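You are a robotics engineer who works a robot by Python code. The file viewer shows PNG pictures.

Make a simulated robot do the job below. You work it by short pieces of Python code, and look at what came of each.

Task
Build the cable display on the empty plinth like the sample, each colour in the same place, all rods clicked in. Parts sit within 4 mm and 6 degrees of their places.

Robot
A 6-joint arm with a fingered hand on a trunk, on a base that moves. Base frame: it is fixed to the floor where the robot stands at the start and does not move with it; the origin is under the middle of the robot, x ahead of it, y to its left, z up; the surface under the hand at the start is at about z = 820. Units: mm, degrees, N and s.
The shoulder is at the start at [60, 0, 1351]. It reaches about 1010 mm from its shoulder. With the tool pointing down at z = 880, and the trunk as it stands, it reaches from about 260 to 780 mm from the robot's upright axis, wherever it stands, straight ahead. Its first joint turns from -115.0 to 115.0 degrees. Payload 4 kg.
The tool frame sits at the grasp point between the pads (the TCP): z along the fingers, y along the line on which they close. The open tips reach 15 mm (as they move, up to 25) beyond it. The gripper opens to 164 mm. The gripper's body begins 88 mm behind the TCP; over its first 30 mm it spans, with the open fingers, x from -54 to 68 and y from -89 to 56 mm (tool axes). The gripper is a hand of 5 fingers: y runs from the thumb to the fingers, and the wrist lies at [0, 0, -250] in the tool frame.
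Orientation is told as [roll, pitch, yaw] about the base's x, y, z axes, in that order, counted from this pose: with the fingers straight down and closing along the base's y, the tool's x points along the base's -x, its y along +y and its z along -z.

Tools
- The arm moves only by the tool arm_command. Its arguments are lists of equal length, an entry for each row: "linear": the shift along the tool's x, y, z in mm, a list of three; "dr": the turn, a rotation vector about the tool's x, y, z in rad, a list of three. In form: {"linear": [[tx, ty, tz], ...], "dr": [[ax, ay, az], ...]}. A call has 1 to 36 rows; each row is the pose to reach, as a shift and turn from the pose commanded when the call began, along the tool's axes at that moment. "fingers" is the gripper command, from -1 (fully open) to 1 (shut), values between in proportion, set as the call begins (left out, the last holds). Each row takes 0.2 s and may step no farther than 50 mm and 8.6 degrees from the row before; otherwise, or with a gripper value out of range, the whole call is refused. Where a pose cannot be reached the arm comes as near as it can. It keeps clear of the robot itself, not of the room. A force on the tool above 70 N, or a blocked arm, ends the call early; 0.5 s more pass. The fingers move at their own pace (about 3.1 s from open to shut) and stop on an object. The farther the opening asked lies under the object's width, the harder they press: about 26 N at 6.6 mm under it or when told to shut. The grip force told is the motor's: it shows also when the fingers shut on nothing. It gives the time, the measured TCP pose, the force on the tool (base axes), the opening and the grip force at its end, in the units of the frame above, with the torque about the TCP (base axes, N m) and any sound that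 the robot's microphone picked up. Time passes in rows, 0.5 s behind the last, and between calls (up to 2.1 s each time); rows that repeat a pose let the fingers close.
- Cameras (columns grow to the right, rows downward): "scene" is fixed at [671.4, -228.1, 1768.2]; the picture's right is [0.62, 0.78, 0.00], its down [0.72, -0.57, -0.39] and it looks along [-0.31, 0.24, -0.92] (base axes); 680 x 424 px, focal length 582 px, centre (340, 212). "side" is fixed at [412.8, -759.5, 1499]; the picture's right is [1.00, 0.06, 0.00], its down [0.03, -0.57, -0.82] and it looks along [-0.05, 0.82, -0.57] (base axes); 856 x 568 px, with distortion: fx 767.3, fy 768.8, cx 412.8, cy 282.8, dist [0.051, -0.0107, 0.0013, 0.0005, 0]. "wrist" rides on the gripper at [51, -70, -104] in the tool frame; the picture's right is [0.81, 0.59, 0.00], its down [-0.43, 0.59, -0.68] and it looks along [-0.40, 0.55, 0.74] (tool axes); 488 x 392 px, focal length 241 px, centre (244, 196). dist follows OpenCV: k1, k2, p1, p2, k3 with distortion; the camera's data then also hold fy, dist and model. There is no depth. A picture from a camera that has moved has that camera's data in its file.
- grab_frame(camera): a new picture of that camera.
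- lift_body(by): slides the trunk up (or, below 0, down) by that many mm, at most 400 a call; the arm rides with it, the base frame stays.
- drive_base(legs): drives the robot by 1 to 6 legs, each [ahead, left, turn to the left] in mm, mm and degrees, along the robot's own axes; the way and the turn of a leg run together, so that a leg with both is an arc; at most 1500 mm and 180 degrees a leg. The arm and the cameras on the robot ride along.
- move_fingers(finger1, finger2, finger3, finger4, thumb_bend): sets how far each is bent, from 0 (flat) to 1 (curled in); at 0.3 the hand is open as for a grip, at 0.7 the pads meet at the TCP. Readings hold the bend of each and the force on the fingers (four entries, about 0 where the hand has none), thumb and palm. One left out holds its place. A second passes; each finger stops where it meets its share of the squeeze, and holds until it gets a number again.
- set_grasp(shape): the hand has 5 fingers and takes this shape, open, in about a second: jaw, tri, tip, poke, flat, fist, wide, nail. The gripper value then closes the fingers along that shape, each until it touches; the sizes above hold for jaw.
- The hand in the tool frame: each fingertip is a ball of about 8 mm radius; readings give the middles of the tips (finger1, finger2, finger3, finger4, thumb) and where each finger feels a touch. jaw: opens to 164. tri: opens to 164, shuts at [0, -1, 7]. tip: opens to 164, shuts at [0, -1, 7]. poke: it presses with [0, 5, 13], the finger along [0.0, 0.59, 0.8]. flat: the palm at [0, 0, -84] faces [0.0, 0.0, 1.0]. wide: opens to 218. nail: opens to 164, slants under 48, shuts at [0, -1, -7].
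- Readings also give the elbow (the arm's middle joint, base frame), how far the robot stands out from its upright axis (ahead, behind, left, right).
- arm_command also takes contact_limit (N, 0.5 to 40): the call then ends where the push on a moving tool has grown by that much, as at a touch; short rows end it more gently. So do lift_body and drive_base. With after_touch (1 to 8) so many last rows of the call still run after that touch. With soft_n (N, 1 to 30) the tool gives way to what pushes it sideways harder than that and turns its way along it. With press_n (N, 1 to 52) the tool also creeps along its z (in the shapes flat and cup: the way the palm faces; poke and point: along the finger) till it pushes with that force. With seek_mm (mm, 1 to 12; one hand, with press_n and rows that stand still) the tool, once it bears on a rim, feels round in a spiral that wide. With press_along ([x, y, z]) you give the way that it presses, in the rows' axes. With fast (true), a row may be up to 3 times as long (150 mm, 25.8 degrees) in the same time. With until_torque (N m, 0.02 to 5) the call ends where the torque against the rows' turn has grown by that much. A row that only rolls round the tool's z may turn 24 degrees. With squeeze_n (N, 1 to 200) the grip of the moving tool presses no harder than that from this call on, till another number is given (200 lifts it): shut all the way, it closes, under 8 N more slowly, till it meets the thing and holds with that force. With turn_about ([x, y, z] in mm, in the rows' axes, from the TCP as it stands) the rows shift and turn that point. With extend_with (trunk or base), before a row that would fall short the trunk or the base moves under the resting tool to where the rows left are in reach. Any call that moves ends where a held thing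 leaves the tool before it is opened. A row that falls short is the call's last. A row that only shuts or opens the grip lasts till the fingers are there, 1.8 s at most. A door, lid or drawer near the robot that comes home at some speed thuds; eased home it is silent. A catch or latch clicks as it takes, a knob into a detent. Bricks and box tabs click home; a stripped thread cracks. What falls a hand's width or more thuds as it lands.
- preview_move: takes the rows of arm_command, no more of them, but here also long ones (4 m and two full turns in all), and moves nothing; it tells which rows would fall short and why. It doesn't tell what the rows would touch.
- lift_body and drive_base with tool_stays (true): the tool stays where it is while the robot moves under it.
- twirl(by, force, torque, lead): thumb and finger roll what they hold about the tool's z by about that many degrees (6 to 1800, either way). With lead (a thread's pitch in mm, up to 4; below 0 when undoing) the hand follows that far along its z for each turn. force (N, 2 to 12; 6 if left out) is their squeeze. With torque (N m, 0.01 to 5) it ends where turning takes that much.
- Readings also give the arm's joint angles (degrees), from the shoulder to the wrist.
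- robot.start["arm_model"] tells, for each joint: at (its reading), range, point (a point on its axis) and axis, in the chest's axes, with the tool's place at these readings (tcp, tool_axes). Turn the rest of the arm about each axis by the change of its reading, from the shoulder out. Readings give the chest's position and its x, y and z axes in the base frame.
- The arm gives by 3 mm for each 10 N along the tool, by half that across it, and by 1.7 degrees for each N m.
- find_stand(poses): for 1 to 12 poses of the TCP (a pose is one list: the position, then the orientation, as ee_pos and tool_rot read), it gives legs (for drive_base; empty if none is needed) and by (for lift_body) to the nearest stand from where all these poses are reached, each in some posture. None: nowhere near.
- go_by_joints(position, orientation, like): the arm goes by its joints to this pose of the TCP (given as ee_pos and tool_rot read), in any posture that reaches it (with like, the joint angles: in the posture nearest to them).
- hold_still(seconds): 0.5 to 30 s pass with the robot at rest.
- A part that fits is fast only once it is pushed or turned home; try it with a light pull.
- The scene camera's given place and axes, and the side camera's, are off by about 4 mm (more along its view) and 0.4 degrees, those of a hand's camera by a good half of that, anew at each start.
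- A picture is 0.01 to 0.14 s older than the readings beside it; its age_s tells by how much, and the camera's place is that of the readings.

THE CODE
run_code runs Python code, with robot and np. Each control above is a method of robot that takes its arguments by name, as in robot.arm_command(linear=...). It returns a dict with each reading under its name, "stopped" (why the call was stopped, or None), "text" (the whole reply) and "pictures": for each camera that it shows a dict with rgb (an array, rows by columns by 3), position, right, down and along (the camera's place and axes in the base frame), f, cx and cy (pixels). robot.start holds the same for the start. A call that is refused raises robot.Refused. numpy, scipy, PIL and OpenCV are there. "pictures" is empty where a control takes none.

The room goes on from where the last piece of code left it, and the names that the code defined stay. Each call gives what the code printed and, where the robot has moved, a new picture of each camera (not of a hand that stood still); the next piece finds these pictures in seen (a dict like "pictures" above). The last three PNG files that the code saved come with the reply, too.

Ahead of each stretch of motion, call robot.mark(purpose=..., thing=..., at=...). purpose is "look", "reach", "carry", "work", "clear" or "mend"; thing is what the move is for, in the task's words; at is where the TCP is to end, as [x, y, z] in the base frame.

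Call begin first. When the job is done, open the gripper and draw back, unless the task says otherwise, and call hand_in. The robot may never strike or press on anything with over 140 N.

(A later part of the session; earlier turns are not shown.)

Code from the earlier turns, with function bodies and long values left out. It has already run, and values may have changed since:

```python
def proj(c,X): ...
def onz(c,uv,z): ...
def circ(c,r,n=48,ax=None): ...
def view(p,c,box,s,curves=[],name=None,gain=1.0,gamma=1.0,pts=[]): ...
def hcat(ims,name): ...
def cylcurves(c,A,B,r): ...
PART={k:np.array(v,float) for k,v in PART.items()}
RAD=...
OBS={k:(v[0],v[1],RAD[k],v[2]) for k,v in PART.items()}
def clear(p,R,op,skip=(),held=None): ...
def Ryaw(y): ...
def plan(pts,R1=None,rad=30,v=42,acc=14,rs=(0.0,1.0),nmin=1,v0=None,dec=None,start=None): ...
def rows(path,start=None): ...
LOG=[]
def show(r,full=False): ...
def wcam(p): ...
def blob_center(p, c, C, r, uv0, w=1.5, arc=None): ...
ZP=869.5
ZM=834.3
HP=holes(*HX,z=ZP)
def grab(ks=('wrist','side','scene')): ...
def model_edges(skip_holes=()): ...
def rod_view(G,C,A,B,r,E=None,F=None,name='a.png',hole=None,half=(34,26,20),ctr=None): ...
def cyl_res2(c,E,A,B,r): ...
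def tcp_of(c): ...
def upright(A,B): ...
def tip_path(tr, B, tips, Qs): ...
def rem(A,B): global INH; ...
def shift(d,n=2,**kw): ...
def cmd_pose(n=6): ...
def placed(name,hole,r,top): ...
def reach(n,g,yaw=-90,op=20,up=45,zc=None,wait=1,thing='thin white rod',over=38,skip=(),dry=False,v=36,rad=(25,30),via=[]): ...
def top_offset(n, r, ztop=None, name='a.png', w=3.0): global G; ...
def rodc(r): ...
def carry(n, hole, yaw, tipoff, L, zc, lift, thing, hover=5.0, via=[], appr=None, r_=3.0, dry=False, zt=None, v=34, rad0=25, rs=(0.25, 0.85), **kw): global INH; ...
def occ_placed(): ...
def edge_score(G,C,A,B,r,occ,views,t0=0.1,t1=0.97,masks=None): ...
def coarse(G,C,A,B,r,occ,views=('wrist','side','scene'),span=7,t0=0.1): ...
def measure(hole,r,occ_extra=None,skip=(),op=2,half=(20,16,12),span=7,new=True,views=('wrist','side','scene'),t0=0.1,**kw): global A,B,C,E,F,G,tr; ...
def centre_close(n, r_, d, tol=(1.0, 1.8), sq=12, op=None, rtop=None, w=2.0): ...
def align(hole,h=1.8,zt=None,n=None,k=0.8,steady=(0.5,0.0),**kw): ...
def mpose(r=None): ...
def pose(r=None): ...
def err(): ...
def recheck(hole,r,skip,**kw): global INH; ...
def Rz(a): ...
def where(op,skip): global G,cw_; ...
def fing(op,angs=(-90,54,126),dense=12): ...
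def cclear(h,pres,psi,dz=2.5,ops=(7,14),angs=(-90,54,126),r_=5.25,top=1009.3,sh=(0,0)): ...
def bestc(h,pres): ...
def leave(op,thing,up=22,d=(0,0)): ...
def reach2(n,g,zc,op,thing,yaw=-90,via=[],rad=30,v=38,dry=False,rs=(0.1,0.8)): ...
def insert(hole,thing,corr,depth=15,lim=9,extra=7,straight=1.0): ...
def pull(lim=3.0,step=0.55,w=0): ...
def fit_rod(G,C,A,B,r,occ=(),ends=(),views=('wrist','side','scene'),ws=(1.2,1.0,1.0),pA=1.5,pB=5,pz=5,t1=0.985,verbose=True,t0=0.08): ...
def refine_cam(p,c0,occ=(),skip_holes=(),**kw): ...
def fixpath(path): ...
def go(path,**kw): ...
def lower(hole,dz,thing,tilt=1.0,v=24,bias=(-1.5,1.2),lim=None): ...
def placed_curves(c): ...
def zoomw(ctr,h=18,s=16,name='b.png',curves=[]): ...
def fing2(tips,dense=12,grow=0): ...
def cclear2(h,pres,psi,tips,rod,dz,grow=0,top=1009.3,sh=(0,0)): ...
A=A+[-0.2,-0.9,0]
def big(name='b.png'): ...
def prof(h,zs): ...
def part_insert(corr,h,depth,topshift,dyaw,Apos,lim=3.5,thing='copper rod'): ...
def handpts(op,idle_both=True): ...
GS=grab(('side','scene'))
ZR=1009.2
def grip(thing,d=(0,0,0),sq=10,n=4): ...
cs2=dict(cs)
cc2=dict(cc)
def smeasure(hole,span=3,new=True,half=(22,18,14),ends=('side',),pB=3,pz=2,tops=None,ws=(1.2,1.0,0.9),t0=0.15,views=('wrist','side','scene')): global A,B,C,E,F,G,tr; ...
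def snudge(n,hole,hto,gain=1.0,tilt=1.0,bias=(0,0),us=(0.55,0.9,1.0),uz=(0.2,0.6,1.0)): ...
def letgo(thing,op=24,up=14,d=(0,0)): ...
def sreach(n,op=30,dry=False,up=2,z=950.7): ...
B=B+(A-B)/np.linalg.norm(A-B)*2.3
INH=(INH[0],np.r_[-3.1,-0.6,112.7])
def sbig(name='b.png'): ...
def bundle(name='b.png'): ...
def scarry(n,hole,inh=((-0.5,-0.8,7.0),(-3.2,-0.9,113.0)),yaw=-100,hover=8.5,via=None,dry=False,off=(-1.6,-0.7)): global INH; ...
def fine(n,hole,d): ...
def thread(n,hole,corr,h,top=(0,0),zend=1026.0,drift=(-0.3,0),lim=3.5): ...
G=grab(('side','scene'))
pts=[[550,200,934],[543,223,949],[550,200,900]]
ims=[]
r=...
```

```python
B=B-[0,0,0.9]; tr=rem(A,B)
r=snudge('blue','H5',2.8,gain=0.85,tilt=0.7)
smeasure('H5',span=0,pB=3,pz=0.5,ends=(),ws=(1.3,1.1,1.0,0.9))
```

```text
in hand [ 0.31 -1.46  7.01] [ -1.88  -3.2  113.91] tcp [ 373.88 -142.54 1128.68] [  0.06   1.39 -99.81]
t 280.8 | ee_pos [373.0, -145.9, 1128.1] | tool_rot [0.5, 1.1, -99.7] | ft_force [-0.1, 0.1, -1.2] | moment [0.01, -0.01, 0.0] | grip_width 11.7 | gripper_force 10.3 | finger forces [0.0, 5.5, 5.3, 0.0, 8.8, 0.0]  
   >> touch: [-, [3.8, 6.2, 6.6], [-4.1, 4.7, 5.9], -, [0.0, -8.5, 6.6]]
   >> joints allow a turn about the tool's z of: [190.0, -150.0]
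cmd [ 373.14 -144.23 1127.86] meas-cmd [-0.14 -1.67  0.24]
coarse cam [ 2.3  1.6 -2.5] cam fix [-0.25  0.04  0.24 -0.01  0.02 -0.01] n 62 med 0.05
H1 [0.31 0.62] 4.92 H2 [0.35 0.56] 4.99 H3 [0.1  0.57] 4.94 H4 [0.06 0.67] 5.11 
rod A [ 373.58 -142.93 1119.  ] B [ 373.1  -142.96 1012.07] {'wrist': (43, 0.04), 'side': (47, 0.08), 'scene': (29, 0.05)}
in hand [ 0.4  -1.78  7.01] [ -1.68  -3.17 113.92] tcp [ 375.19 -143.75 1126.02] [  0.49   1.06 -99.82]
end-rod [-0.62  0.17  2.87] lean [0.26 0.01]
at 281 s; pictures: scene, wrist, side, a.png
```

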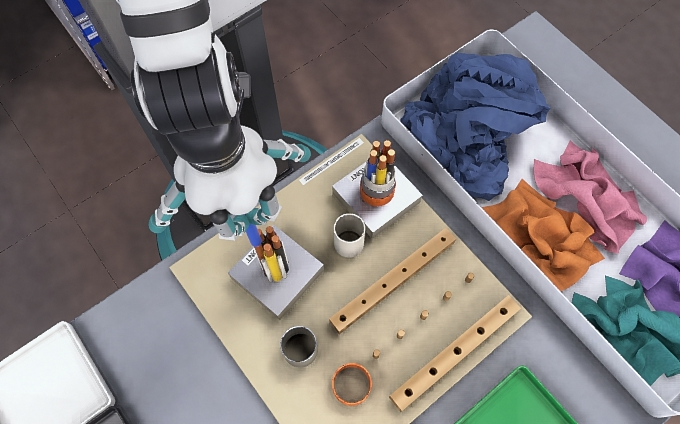

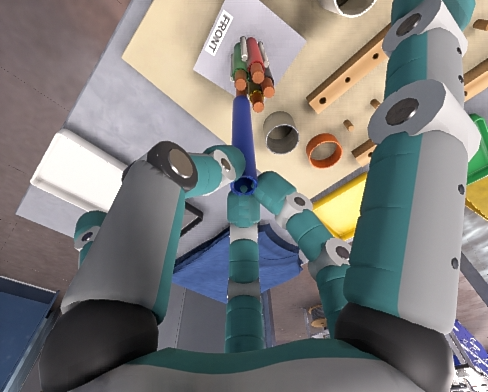

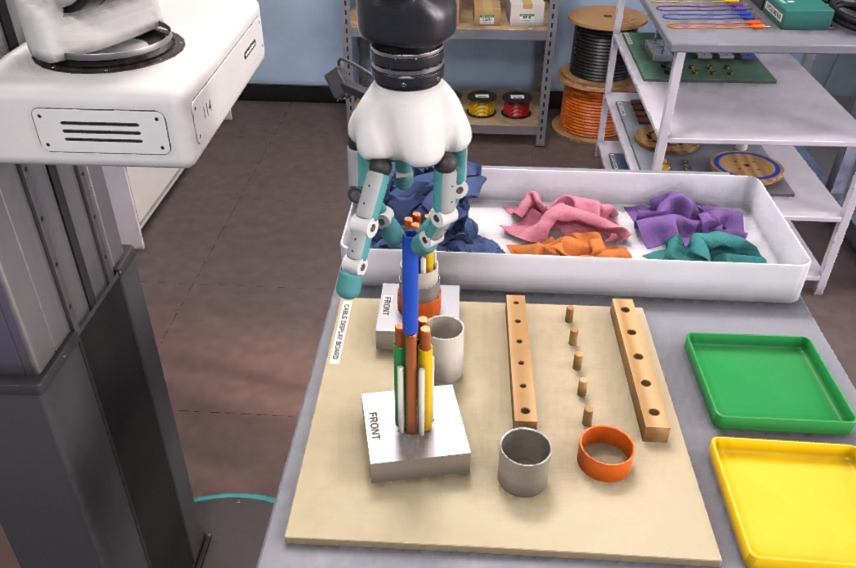

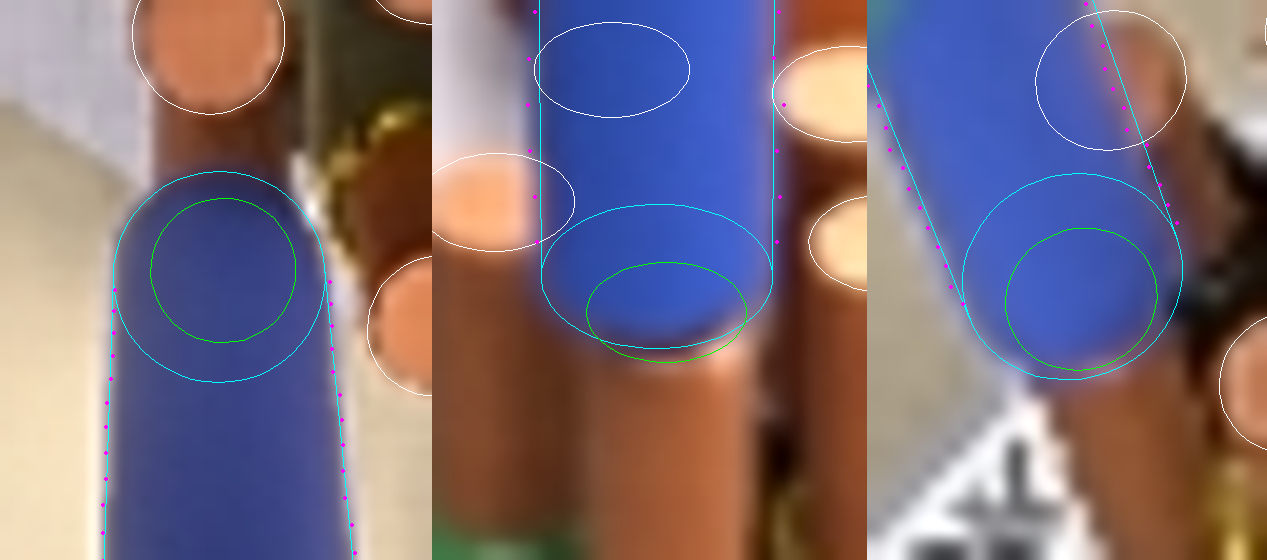

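```python
r=thread('blue','H5',(0.45,-0.05),3.2,top=(-0.3,-0.7),drift=(-0.7,0.1),lim=3.8)
t,R_=where(12,tuple(HP)); print(t+R_@INH[0]-HP['H5'])
```

```text
t 285.6 | ee_pos [372.8, -144.7, 1028.2] | tool_rot [0.5, 1.1, -99.7] | ft_force [1.3, 1.4, 0.3] | moment [0.03, 0.02, 0.01] | grip_width 11.7 | gripper_force 10.3 | finger forces [0.0, 6.0, 5.9, 0.1, 8.8, 0.1]  
   >> touch: [-, [4.6, 5.9, 5.4], [-3.7, 6.4, 6.2], -, [0.3, -7.6, 5.8]]
   >> joints allow a turn about the tool's z of: [190.0, -150.0]
went 100.2 of 100.0
coarse cam [ 1.6  1.6 -2.5] cam fix [-0.33  0.03  0.75 -0.   -0.   -0.02] n 66 med 0.09
true [ 373.41 -143.35 1028.4 ] [  0.52   1.12 -99.77]
cmd [ 372.99 -144.84 1027.62] meas-cmd [-0.19  0.14  0.58]
[ -1.91   0.6  151.88]
at 286 s; pictures: scene, wrist, side
```

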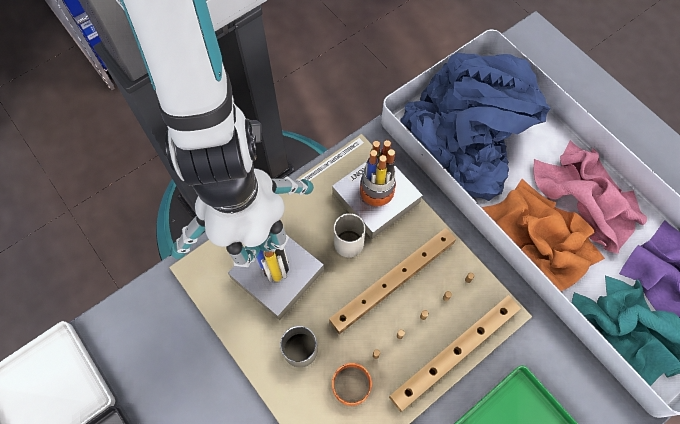

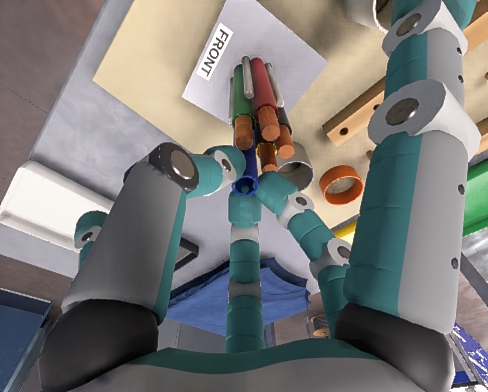

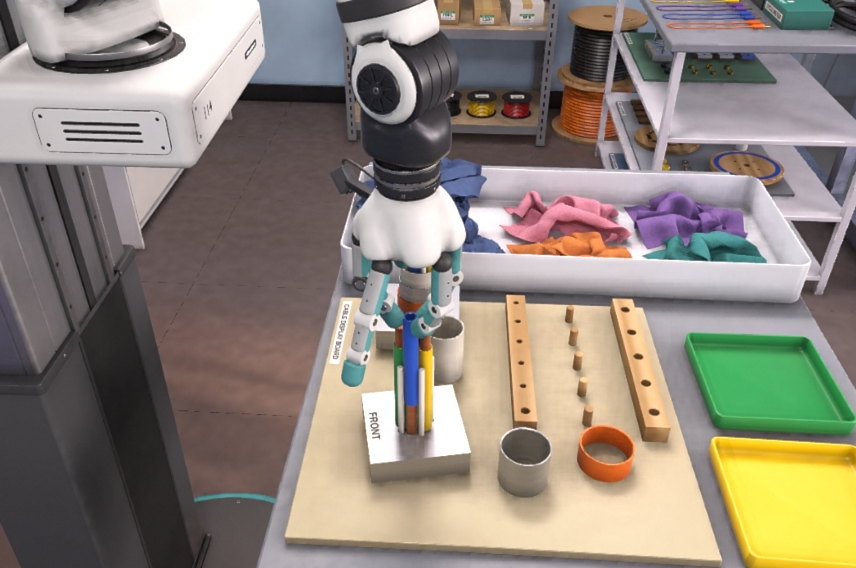

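```python
r=letgo("blue sleeve",op=26,up=15,d=(1,3))
placed('blue','H5',7.6,985)
bundle()
```

```text
t 287.5 | ee_pos [373.7, -143.0, 1044.0] | tool_rot [0.6, 1.0, -99.8] | ft_force [0.1, 0.0, -0.7] | moment [0.0, 0.0, 0.03] | grip_width 27.0 | gripper_force 0.1 | finger forces [0.0, 0.0, 0.0, 0.0, 0.0, 0.0]  
   >> joints allow a turn about the tool's z of: [190.0, -150.0]
at 288 s; pictures: scene, wrist, side, b.png
```

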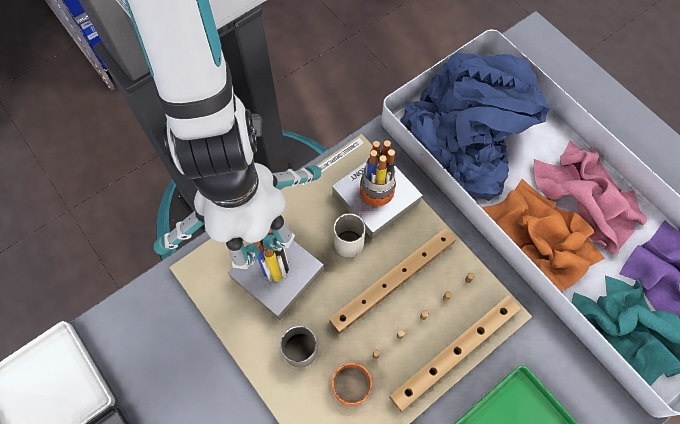

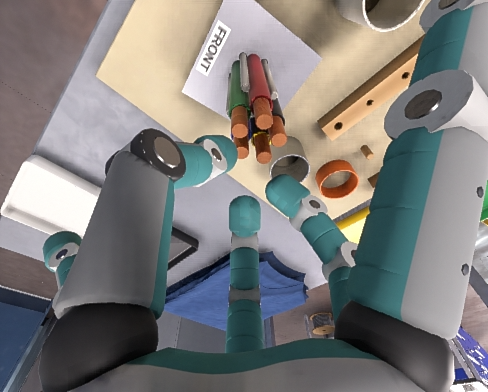

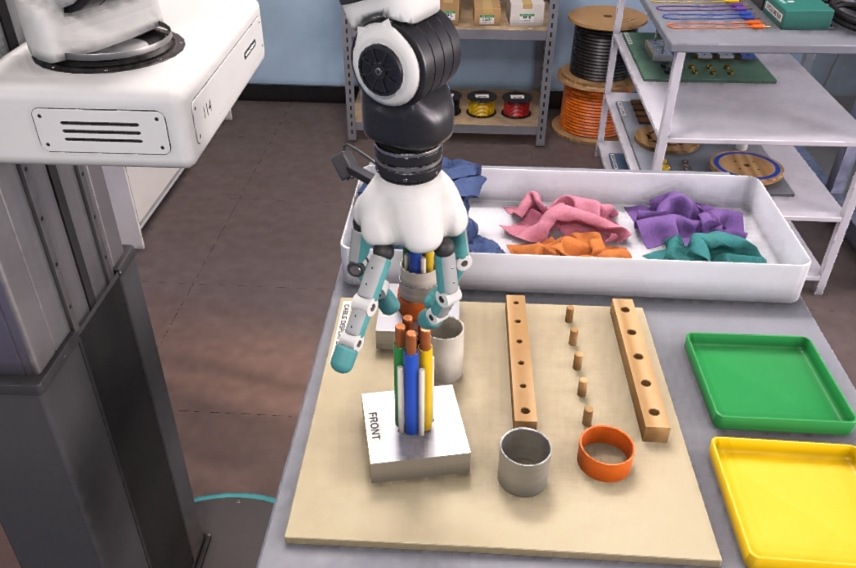

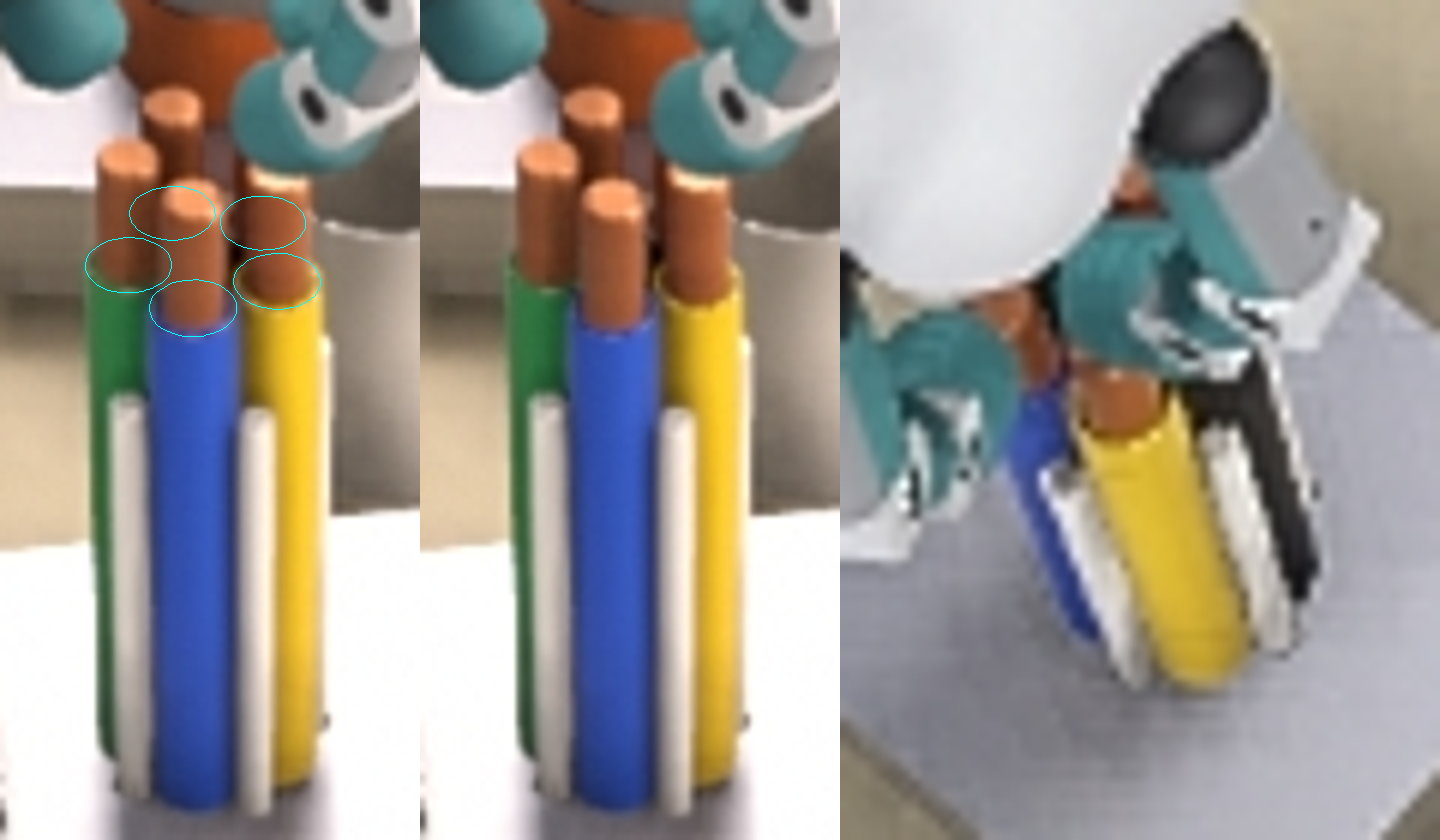

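```python
G=grab()
ims=[];ims2=[]
for n in ('Rw','Rg','Ro'):
    T=PART[n]; Bt=np.r_[T[:2],ZM]
    for k,c,h,L in (('side',cs2,42,ims),('scene',cc2,28,ims2)):
        u,v=proj(c,(T+Bt)/2); L.append(view(G[k],c,(u-h,v-h,u+h,v+h),200/h,cylcurves(c,T,Bt,RAD[n])))
hcat(ims,'a.png'); hcat(ims2,'c.png')
S=np.array([370.4,88.1]); cu=[]
for n,hh in (('Rw',73),('Rg',50),('Ro',29)): cu+=[circ(np.r_[S,ZP+hh],RAD[n])]
cu+=[circ(np.r_[S,ZP],RAD['Ro'])]
u,v=proj(cs2,np.r_[S,930]); u2,v2=proj(cc2,np.r_[S,930])
hcat([view(GS['side'],cs2,(u-45,v-62,u+45,v+62),6,cu),view(G['scene'],cc2,(u2-35,v2-41,u2+35,v2+41),9,cu)],'b.png')
```

```text
at 288 s; pictures: a.png, c.png, b.png
```

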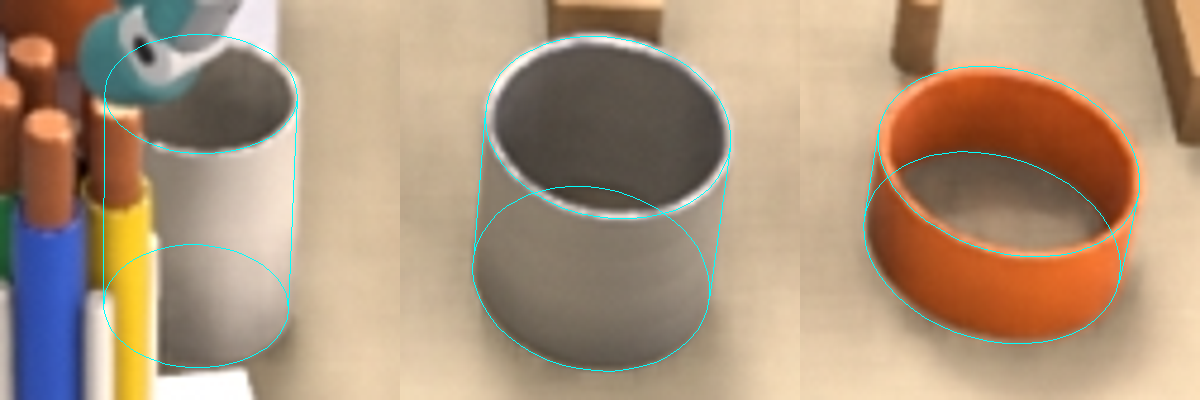

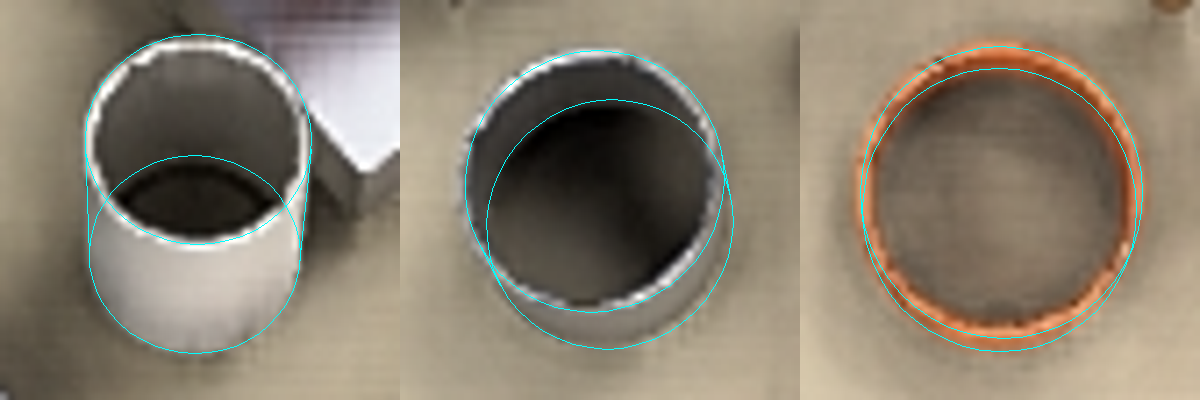

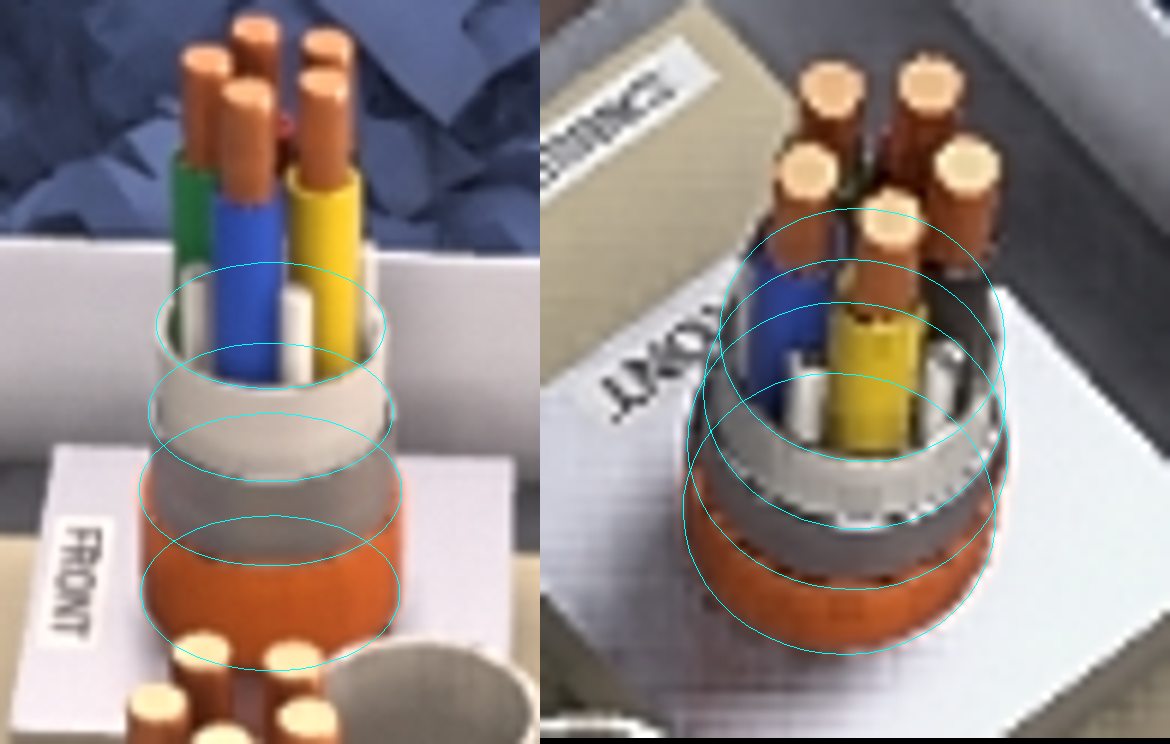

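```python
PART['Rw']=np.array([405.0,-1.0,907.6])
for yaw in (-60,-50,-45,-40,-30):
    print(yaw,[clear(np.array([405,-1,z]),Ryaw(yaw),66,skip=('Rw',)) for z in (1030,990,960,935,912)])
p,R=pose(); g=np.array([404.0,-1.5,1032.0])
path=plan([[p[0]+12,p[1]+55,p[2]+4],g],Ryaw(-47),rad=[50],v=32,acc=12,dec=6,rs=(0.0,0.95))
print(len(path),[clear(a,b,66) for a,b in path])
print(robot.preview_move(**rows(path))['text'])
```

```text
-60 [(14.6, 'sample'), (9.2, 'sample'), (6.6, 'sample2'), (2.4, 'sample2'), (2.1, 'sample2')]
-50 [(28.5, 'sample'), (24.5, 'sample'), (20.5, 'sample2'), (18.0, 'sample2'), (16.8, 'sample2')]
-45 [(31.6, 'sample'), (25.0, 'sample'), (22.5, 'sample'), (19.3, 'sample2'), (16.8, 'sample2')]
-40 [(28.9, 'sample'), (21.3, 'sample'), (18.2, 'sample'), (15.9, 'sample2'), (12.9, 'sample2')]
-30 [(24.8, 'sample'), (15.3, 'sample'), (11.2, 'sample'), (10.4, 'sample2'), (6.5, 'sample2')]
15 [(20.8, 'c1'), (20.5, 'c1'), (20.4, 'c5'), (21.0, 'c5'), (23.9, 'c3'), (25.7, 'c2'), (21.0, 'c5'), (20.9, 'c5'), (27.4, 'c5'), (35.1, 'c4'), (41.3, 'c4'), (40.4, 'sample'), (36.4, 'sample'), (34.0, 'sample'), (32.9, 'sample')]
every row is in reach
fingertips at the last pose, as now bent (base frame): [[304.0, 55.0, 1040.0], [408.0, 20.0, 1027.0], [425.0, 2.0, 1027.0], [454.0, -108.0, 1043.0], [389.0, -15.0, 1026.0]]
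at 288 s; pictures: scene, wrist, side
```

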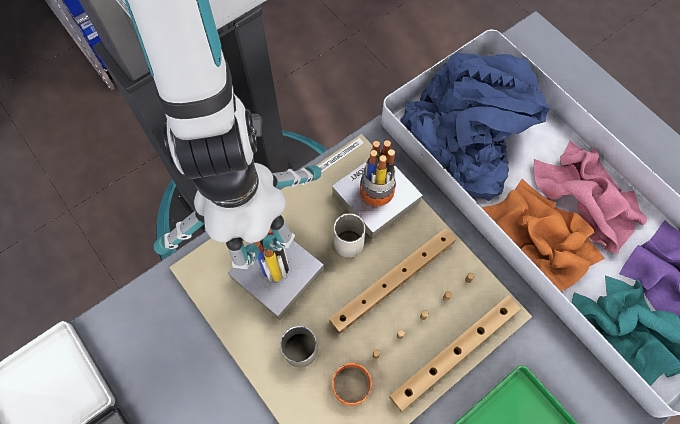

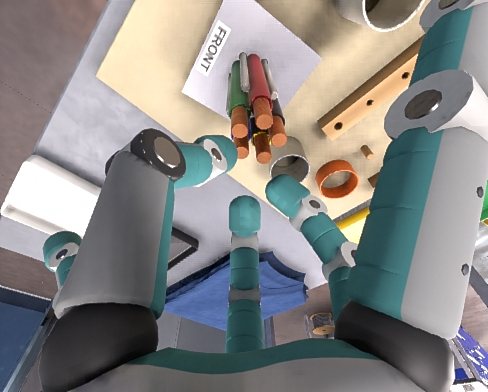

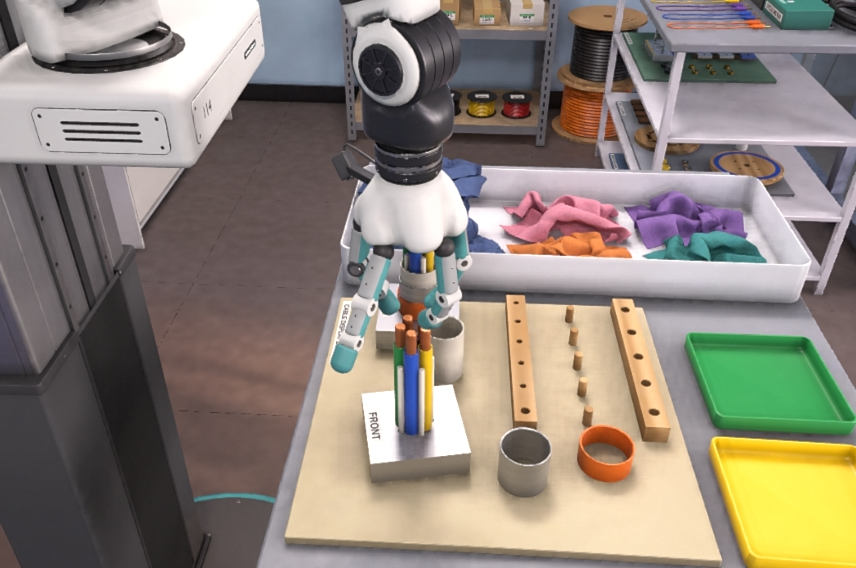

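```python
path=plan([[p[0]+12,p[1]+55,p[2]+4],g],Ryaw(-47),rad=[50],v=17,acc=12,dec=8,rs=(0.0,1.0)); print(len(path))
robot.mark(purpose="reach",thing="white ring",at=[404.0,-1.5,912.0])
r=go(path,op=66); err(); print(r['fingertips'],r['joint angles'])
def ring_top(n,name='a.png',w=3.0,half=70):
    global G
    G=grab(('wrist',)); p=G['wrist']; c=wcam(p); t,R_=tcp_of(c); Cn=PART[n].copy(); r=RAD[n]
    uv,rr=blob_center(p,c,Cn,r-0.8,proj(c,Cn),w=w); q=onz(c,uv,Cn[2])
    print('top at',q,'r',round(rr,2),'tcp',t,'offset (base)',q-t)
    u,v=proj(c,q)
    view(p,c,(u-half,v-half*1.2,u+half,v+half*0.8),400/half,[circ(q,r),circ(q,r-1.6),circ(np.r_[q[:2],ZM],r),(circ(np.r_[t[:2],Cn[2]],r),(255,255,0))],name)
    return q-t
o=ring_top('Rw',half=50)
```

```text
10
end error [0.18 0.   0.39]
t 289.8 | ee_pos [403.5, -0.6, 1033.0] | tool_rot [-0.1, -0.3, -46.9] | ft_force [-0.4, -0.3, 0.8] | moment [-0.02, -0.02, 0.04] | grip_width 67.7 | gripper_force 0.2 | finger forces [0.1, 0.0, 0.0, 0.0, 0.0, 0.0]  
   >> joints allow a turn about the tool's z of: [210.0, -130.0]
cmd [ 403.88   -1.07 1032.3 ] meas-cmd [-0.38  0.47  0.7 ]
[[109.8, -35.1, -8.2], [23.4, 33.3, 6.7], [-24.4, 33.2, 6.0], [-111.3, -35.6, -10.5], [-0.5, -40.9, 6.8]] [0.2, 24.1, 0.0, 138.0, -0.4, 17.8, -42.9]
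top at [405.35  -2.13 907.6 ] r 23.02 tcp [ 402.77   -0.93 1034.01] offset (base) [   2.57   -1.2  -126.41]
at 290 s; pictures: scene, wrist, side, a.png
```

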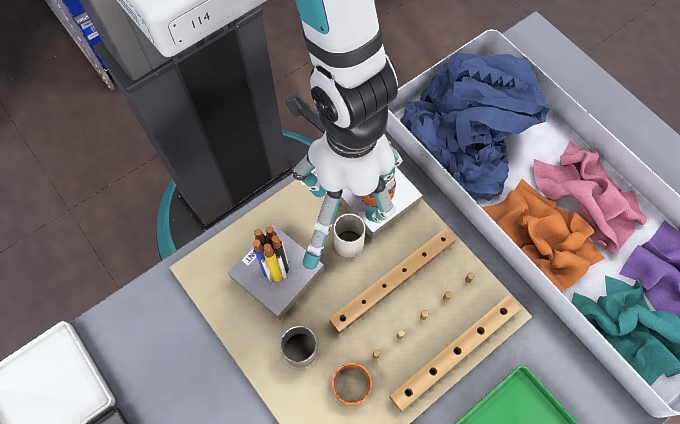

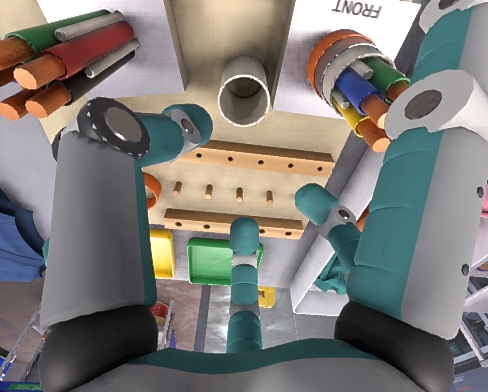

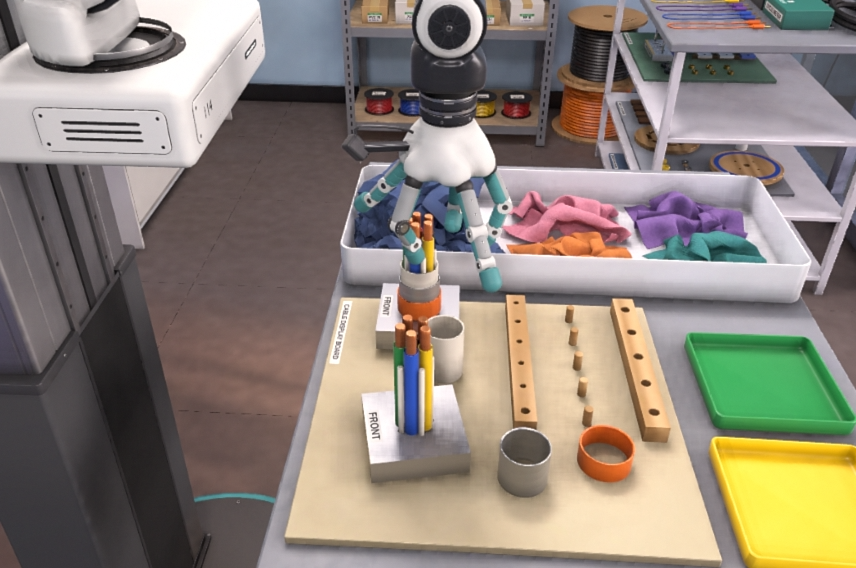

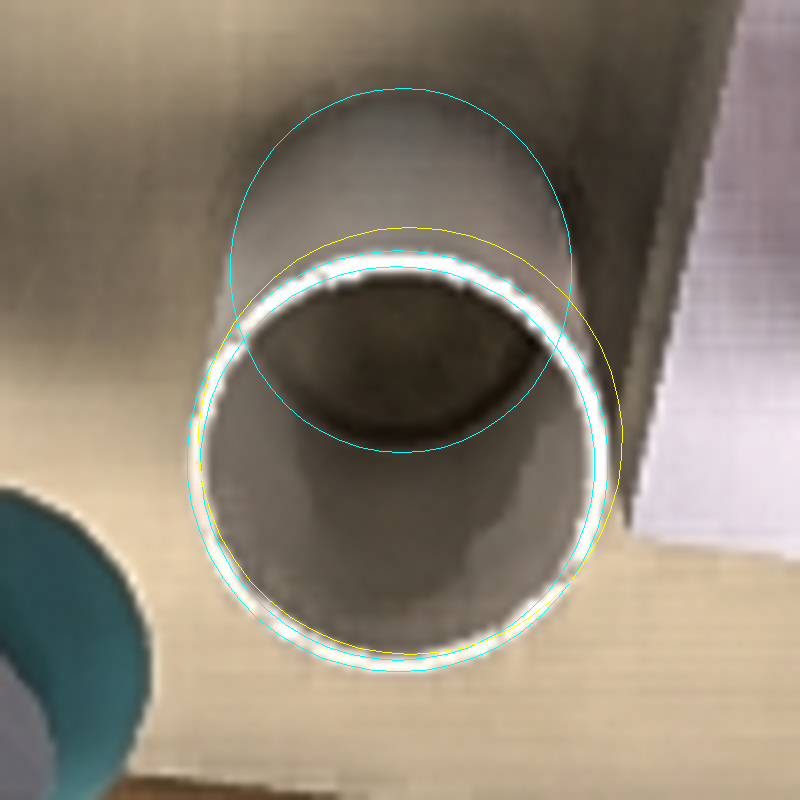

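```python
def handpts(op,idle_both=True):
    rho=8+op/2; f=op/164; zt=7
    act=[(48,-97),(45+30*f,-43-9*f),(25+61*f,-14-6*f),(rho+0.5,zt)]
    idle=[(48,-97),(84,-57),(102,-28),(117,-9)]; idle2=[(48,-97),(78,-52),(89,-20),(93,5)]
    out=[]
    for ang,ch in [(-90,act),(54,act),(126,act),(-18,idle),(198,idle)]+([(-18,idle2),(198,idle2)] if idle_both else []):
        e=np.array([np.cos(np.radians(ang)),np.sin(np.radians(ang))])
        for (r0,z0),(r1,z1) in zip(ch[:-1],ch[1:]):
            for t in np.linspace(0,1,8): out.append([*(e*(r0+t*(r1-r0))),z0+t*(z1-z0),9 if ch is act else 11])
    out+= [[51,-70,-110,22],[0,0,-140,56]]+[[40*np.cos(a),40*np.sin(a),-100,16] for a in np.linspace(0,6.28,10)]+[[0,0,-100,16],[20,0,-100,16],[-20,0,-100,16],[0,20,-100,16],[0,-20,-100,16]]
    return np.array(out)
print([clear(np.array([404,-1,z]),Ryaw(-47),66,skip=('Rw',)) for z in (1030,990,960,935,905)])
robot.mark(purpose="reach",thing="white ring",at=[404.0,-1.0,905.5])
r=robot.lift_body(by=-127); last=r; LOG.append(r); show(r,False); print(r['chest position'],r['joint angles']); err()
o=ring_top('Rw')
```

```text
[(33.5, 'sample'), (26.3, 'sample'), (23.4, 'sample'), (21.0, 'sample2'), (17.1, 'sample2')]
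t 291.9 | ee_pos [403.1, -0.2, 905.9] | tool_rot [0.1, -0.1, -47.0] | ft_force [-0.2, 0.3, 0.6] | moment [-0.01, 0.01, -0.03] | grip_width 67.7 | gripper_force 0.0 | finger forces [0.1, 0.1, 0.0, 0.0, 0.0, 0.0]  
[-0.0, 1.1, 1223.5] [0.1, 24.1, 0.0, 138.0, -0.1, 17.8, -43.1]
cmd [402.94  -0.88 906.33] meas-cmd [ 0.16  0.68 -0.43]
top at [405.55  -0.43 907.6 ] r 23.62 tcp [404.24   1.37 907.78] offset (base) [ 1.31 -1.8  -0.18]
at 292 s; pictures: scene, wrist, side, a.png
```

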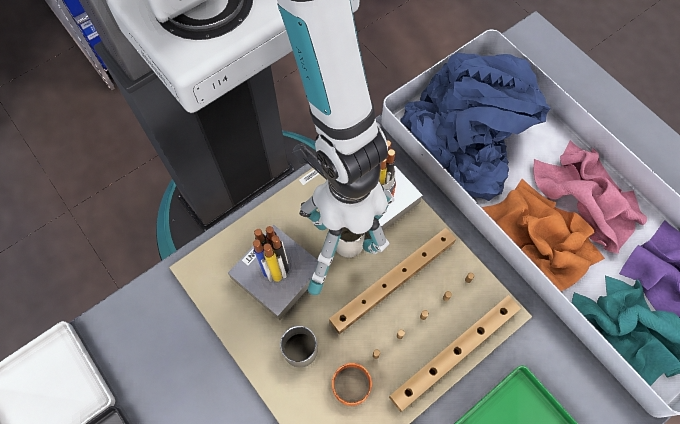

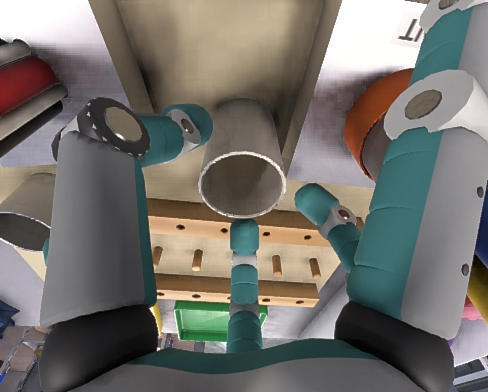

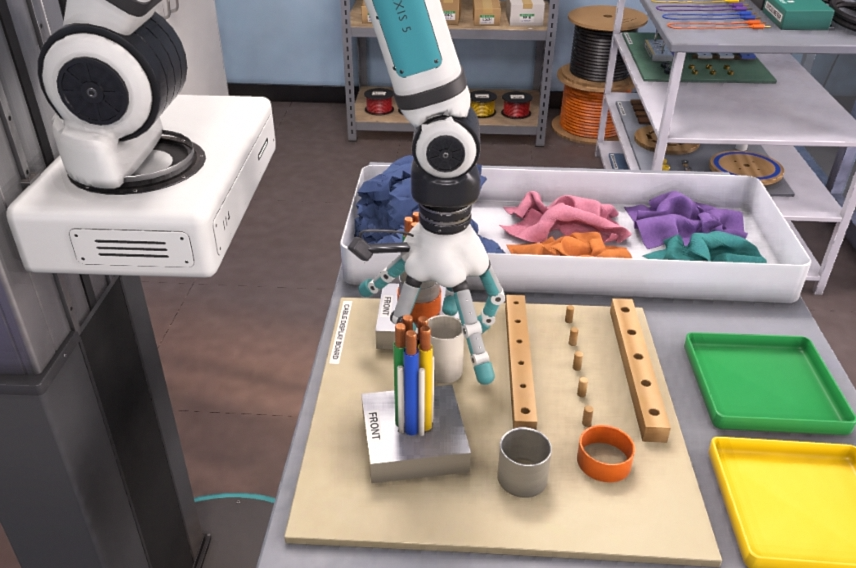

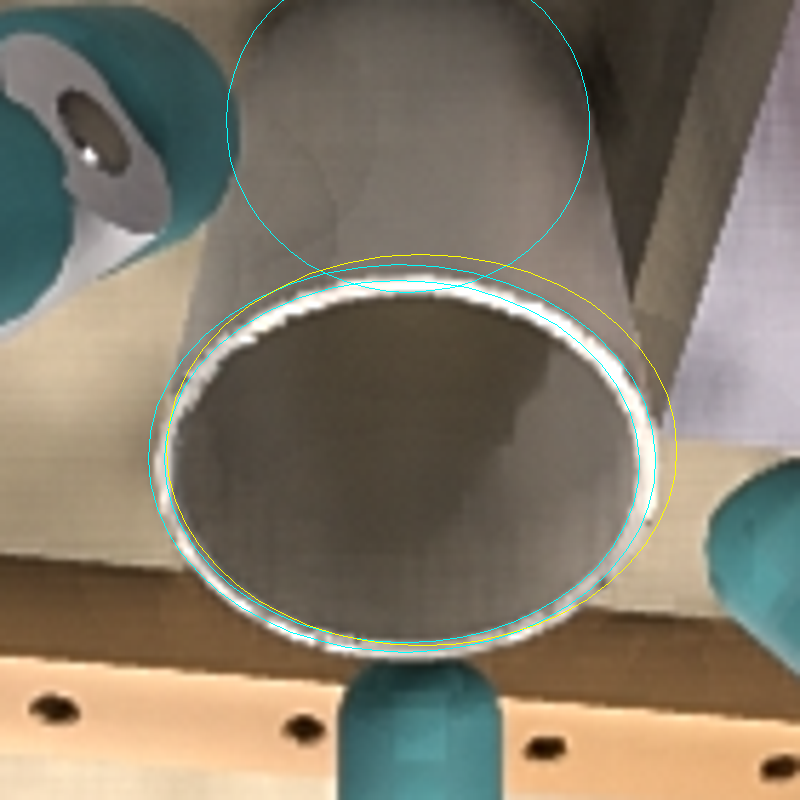

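```python
r=grip("white ring",(0.9,-1.3,-0.6),sq=8,n=4); print(r['fingertips'])
o=ring_top('Rw')
```

```text
t 293.2 | ee_pos [404.3, -3.6, 906.0] | tool_rot [0.0, 0.0, -47.0] | ft_force [0.3, -0.3, 0.1] | moment [0.05, 0.0, 0.02] | grip_width 48.3 | gripper_force 5.0 | finger forces [0.0, 0.3, 0.7, 0.0, 0.6, 0.0]  
   >> mean force: [-0.18, -0.08, 0.42]
   >> touch: [-, [14.8, 19.9, 6.9], [-14.8, 20.3, 5.9], -, [-1.5, -25.2, 6.9]]
   >> joints allow a turn about the tool's z of: [210.0, -130.0]
[[110.3, -36.2, -7.9], [18.3, 26.4, 7.1], [-18.6, 26.5, 6.6], [-111.3, -35.6, -10.5], [-0.2, -30.7, 6.8]]
top at [404.98   0.36 907.6 ] r 23.98 tcp [403.68   0.01 906.03] offset (base) [1.3  0.35 1.57]
at 293 s; pictures: scene, wrist, side, a.png
```

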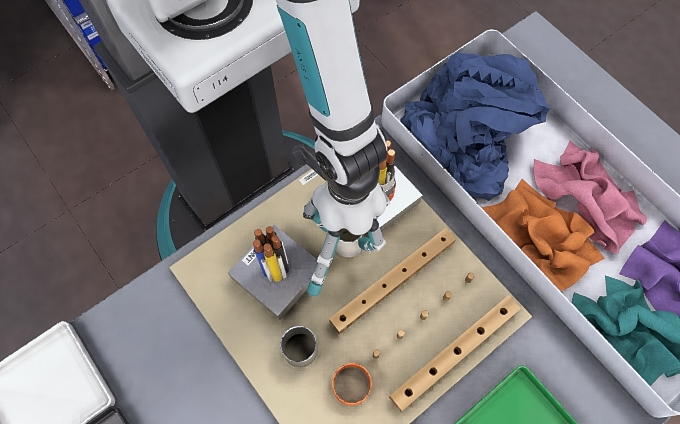

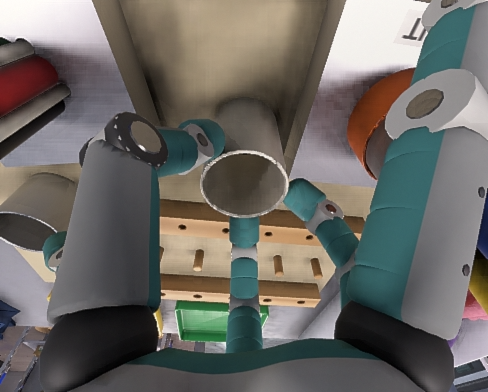

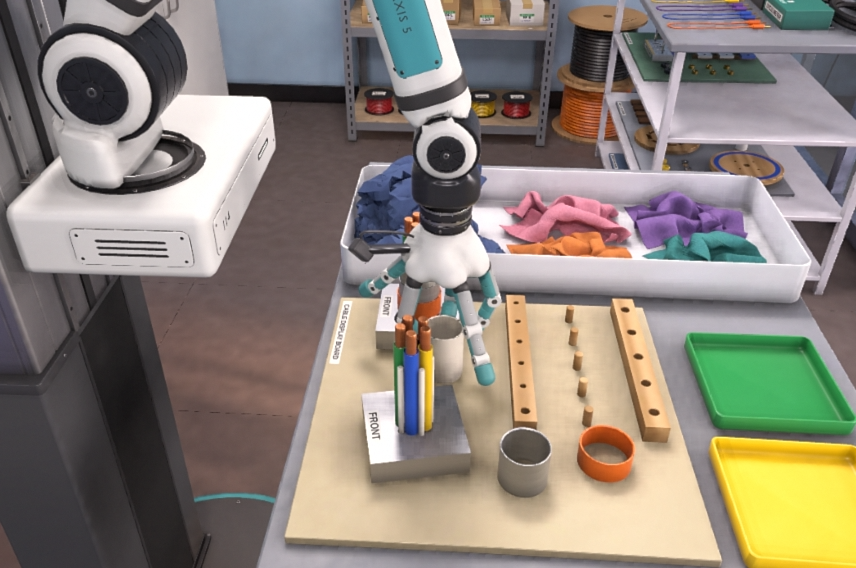

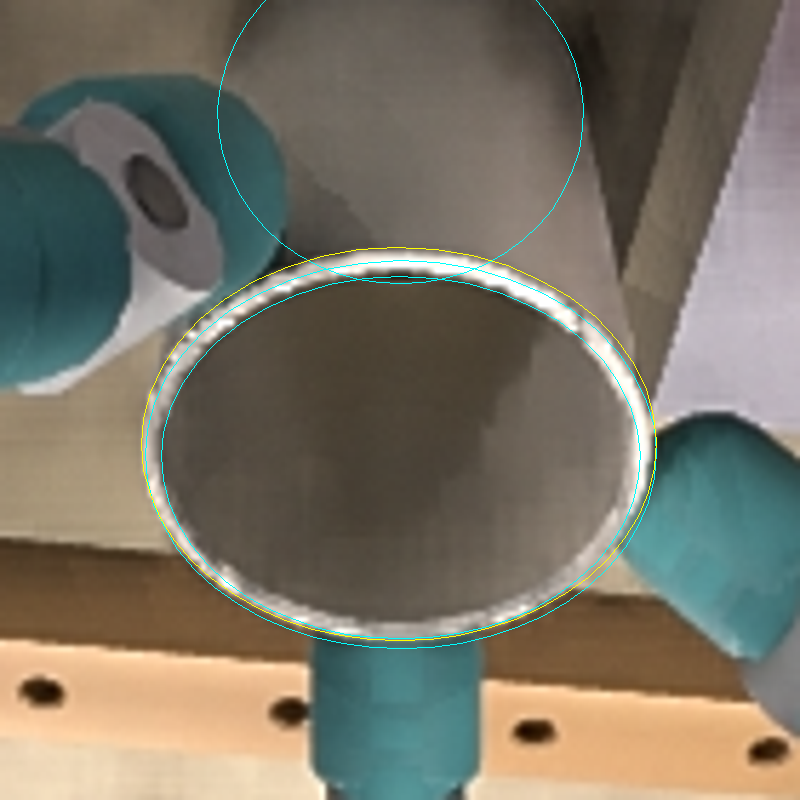

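```python
q=robot.grab_frame(camera='wrist'); print(q['text'][:900])
def rpath(n,L,yaw,hover=10,off=(-1.8,-0.3),lift=110,via=[],rs=(0.45,0.95),ctr=(0,0)):
    p,R=pose(); R1=Ryaw(yaw); tgt=np.r_[HP['h0'][:2]+off,ZR+hover+L]-R1@np.r_[ctr,0]
    d=(p-tgt)[:2]; d/=np.linalg.norm(d); zc=tgt[2]+12
    pts=[[p[0],p[1],p[2]+lift]]+via+[[tgt[0]+75*d[0],tgt[1]+75*d[1],zc],[tgt[0],tgt[1],zc],tgt]
    path=plan(pts,R1,rad=[50]+[50]*len(via)+[35,11],v=32,acc=9,dec=5,rs=rs)
    def rc(p_):
        o=[]
        for k,(x,y,r_,zt) in OBS.items():
            if k==n: continue
            dr=np.hypot(p_[0]-x,p_[1]-y)-r_-RAD[n]; dz=p_[2]-L-zt
            o.append((np.hypot(dr,dz) if dr>0 and dz>0 else max(dr,dz),k))
        m=min(o); return round(float(m[0]),1),m[1]
    print(len(path),[(clear(a,b,2*RAD[n],skip=(n,)),rc(a)) for a,b in path]); print(robot.preview_move(**rows(path))['text'][:200])
    return path
path=rpath('Rw',71.5,-28,lift=125)
```

```text
taken
14 [((20.6, 'sample'), (1.3, 'splinth')), ((23.4, 'sample2'), (1.3, 'splinth')), ((24.9, 'sample2'), (8.5, 'splinth')), ((27.8, 'sample'), (38.5, 'splinth')), ((34.0, 'sample'), (43.6, 'sample2')), ((48.2, 'sample'), (57.0, 'sample2')), ((63.3, 'c4'), (58.7, 'black')), ((72.3, 'c3'), (40.6, 'c4')), ((76.0, 'c3'), (25.3, 'c4')), ((77.4, 'c3'), (21.9, 'c3')), ((77.5, 'c1'), (21.9, 'c1')), ((77.3, 'c2'), (20.7, 'c1')), ((70.7, 'c4'), (13.9, 'c1')), ((66.8, 'c4'), (9.9, 'c1'))]
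every row is in reach
fingertips at the last pose, as now bent (base frame): [[259.0, -110.0, 1098.0], [368.0, -98.0, 1083.0], [402.0, -115.0, 1084.0], [455.0, -214.0, 1100.0], [358.0, -158.0, 1083.0]
at 293 s; pictures: scene, wrist, side
```

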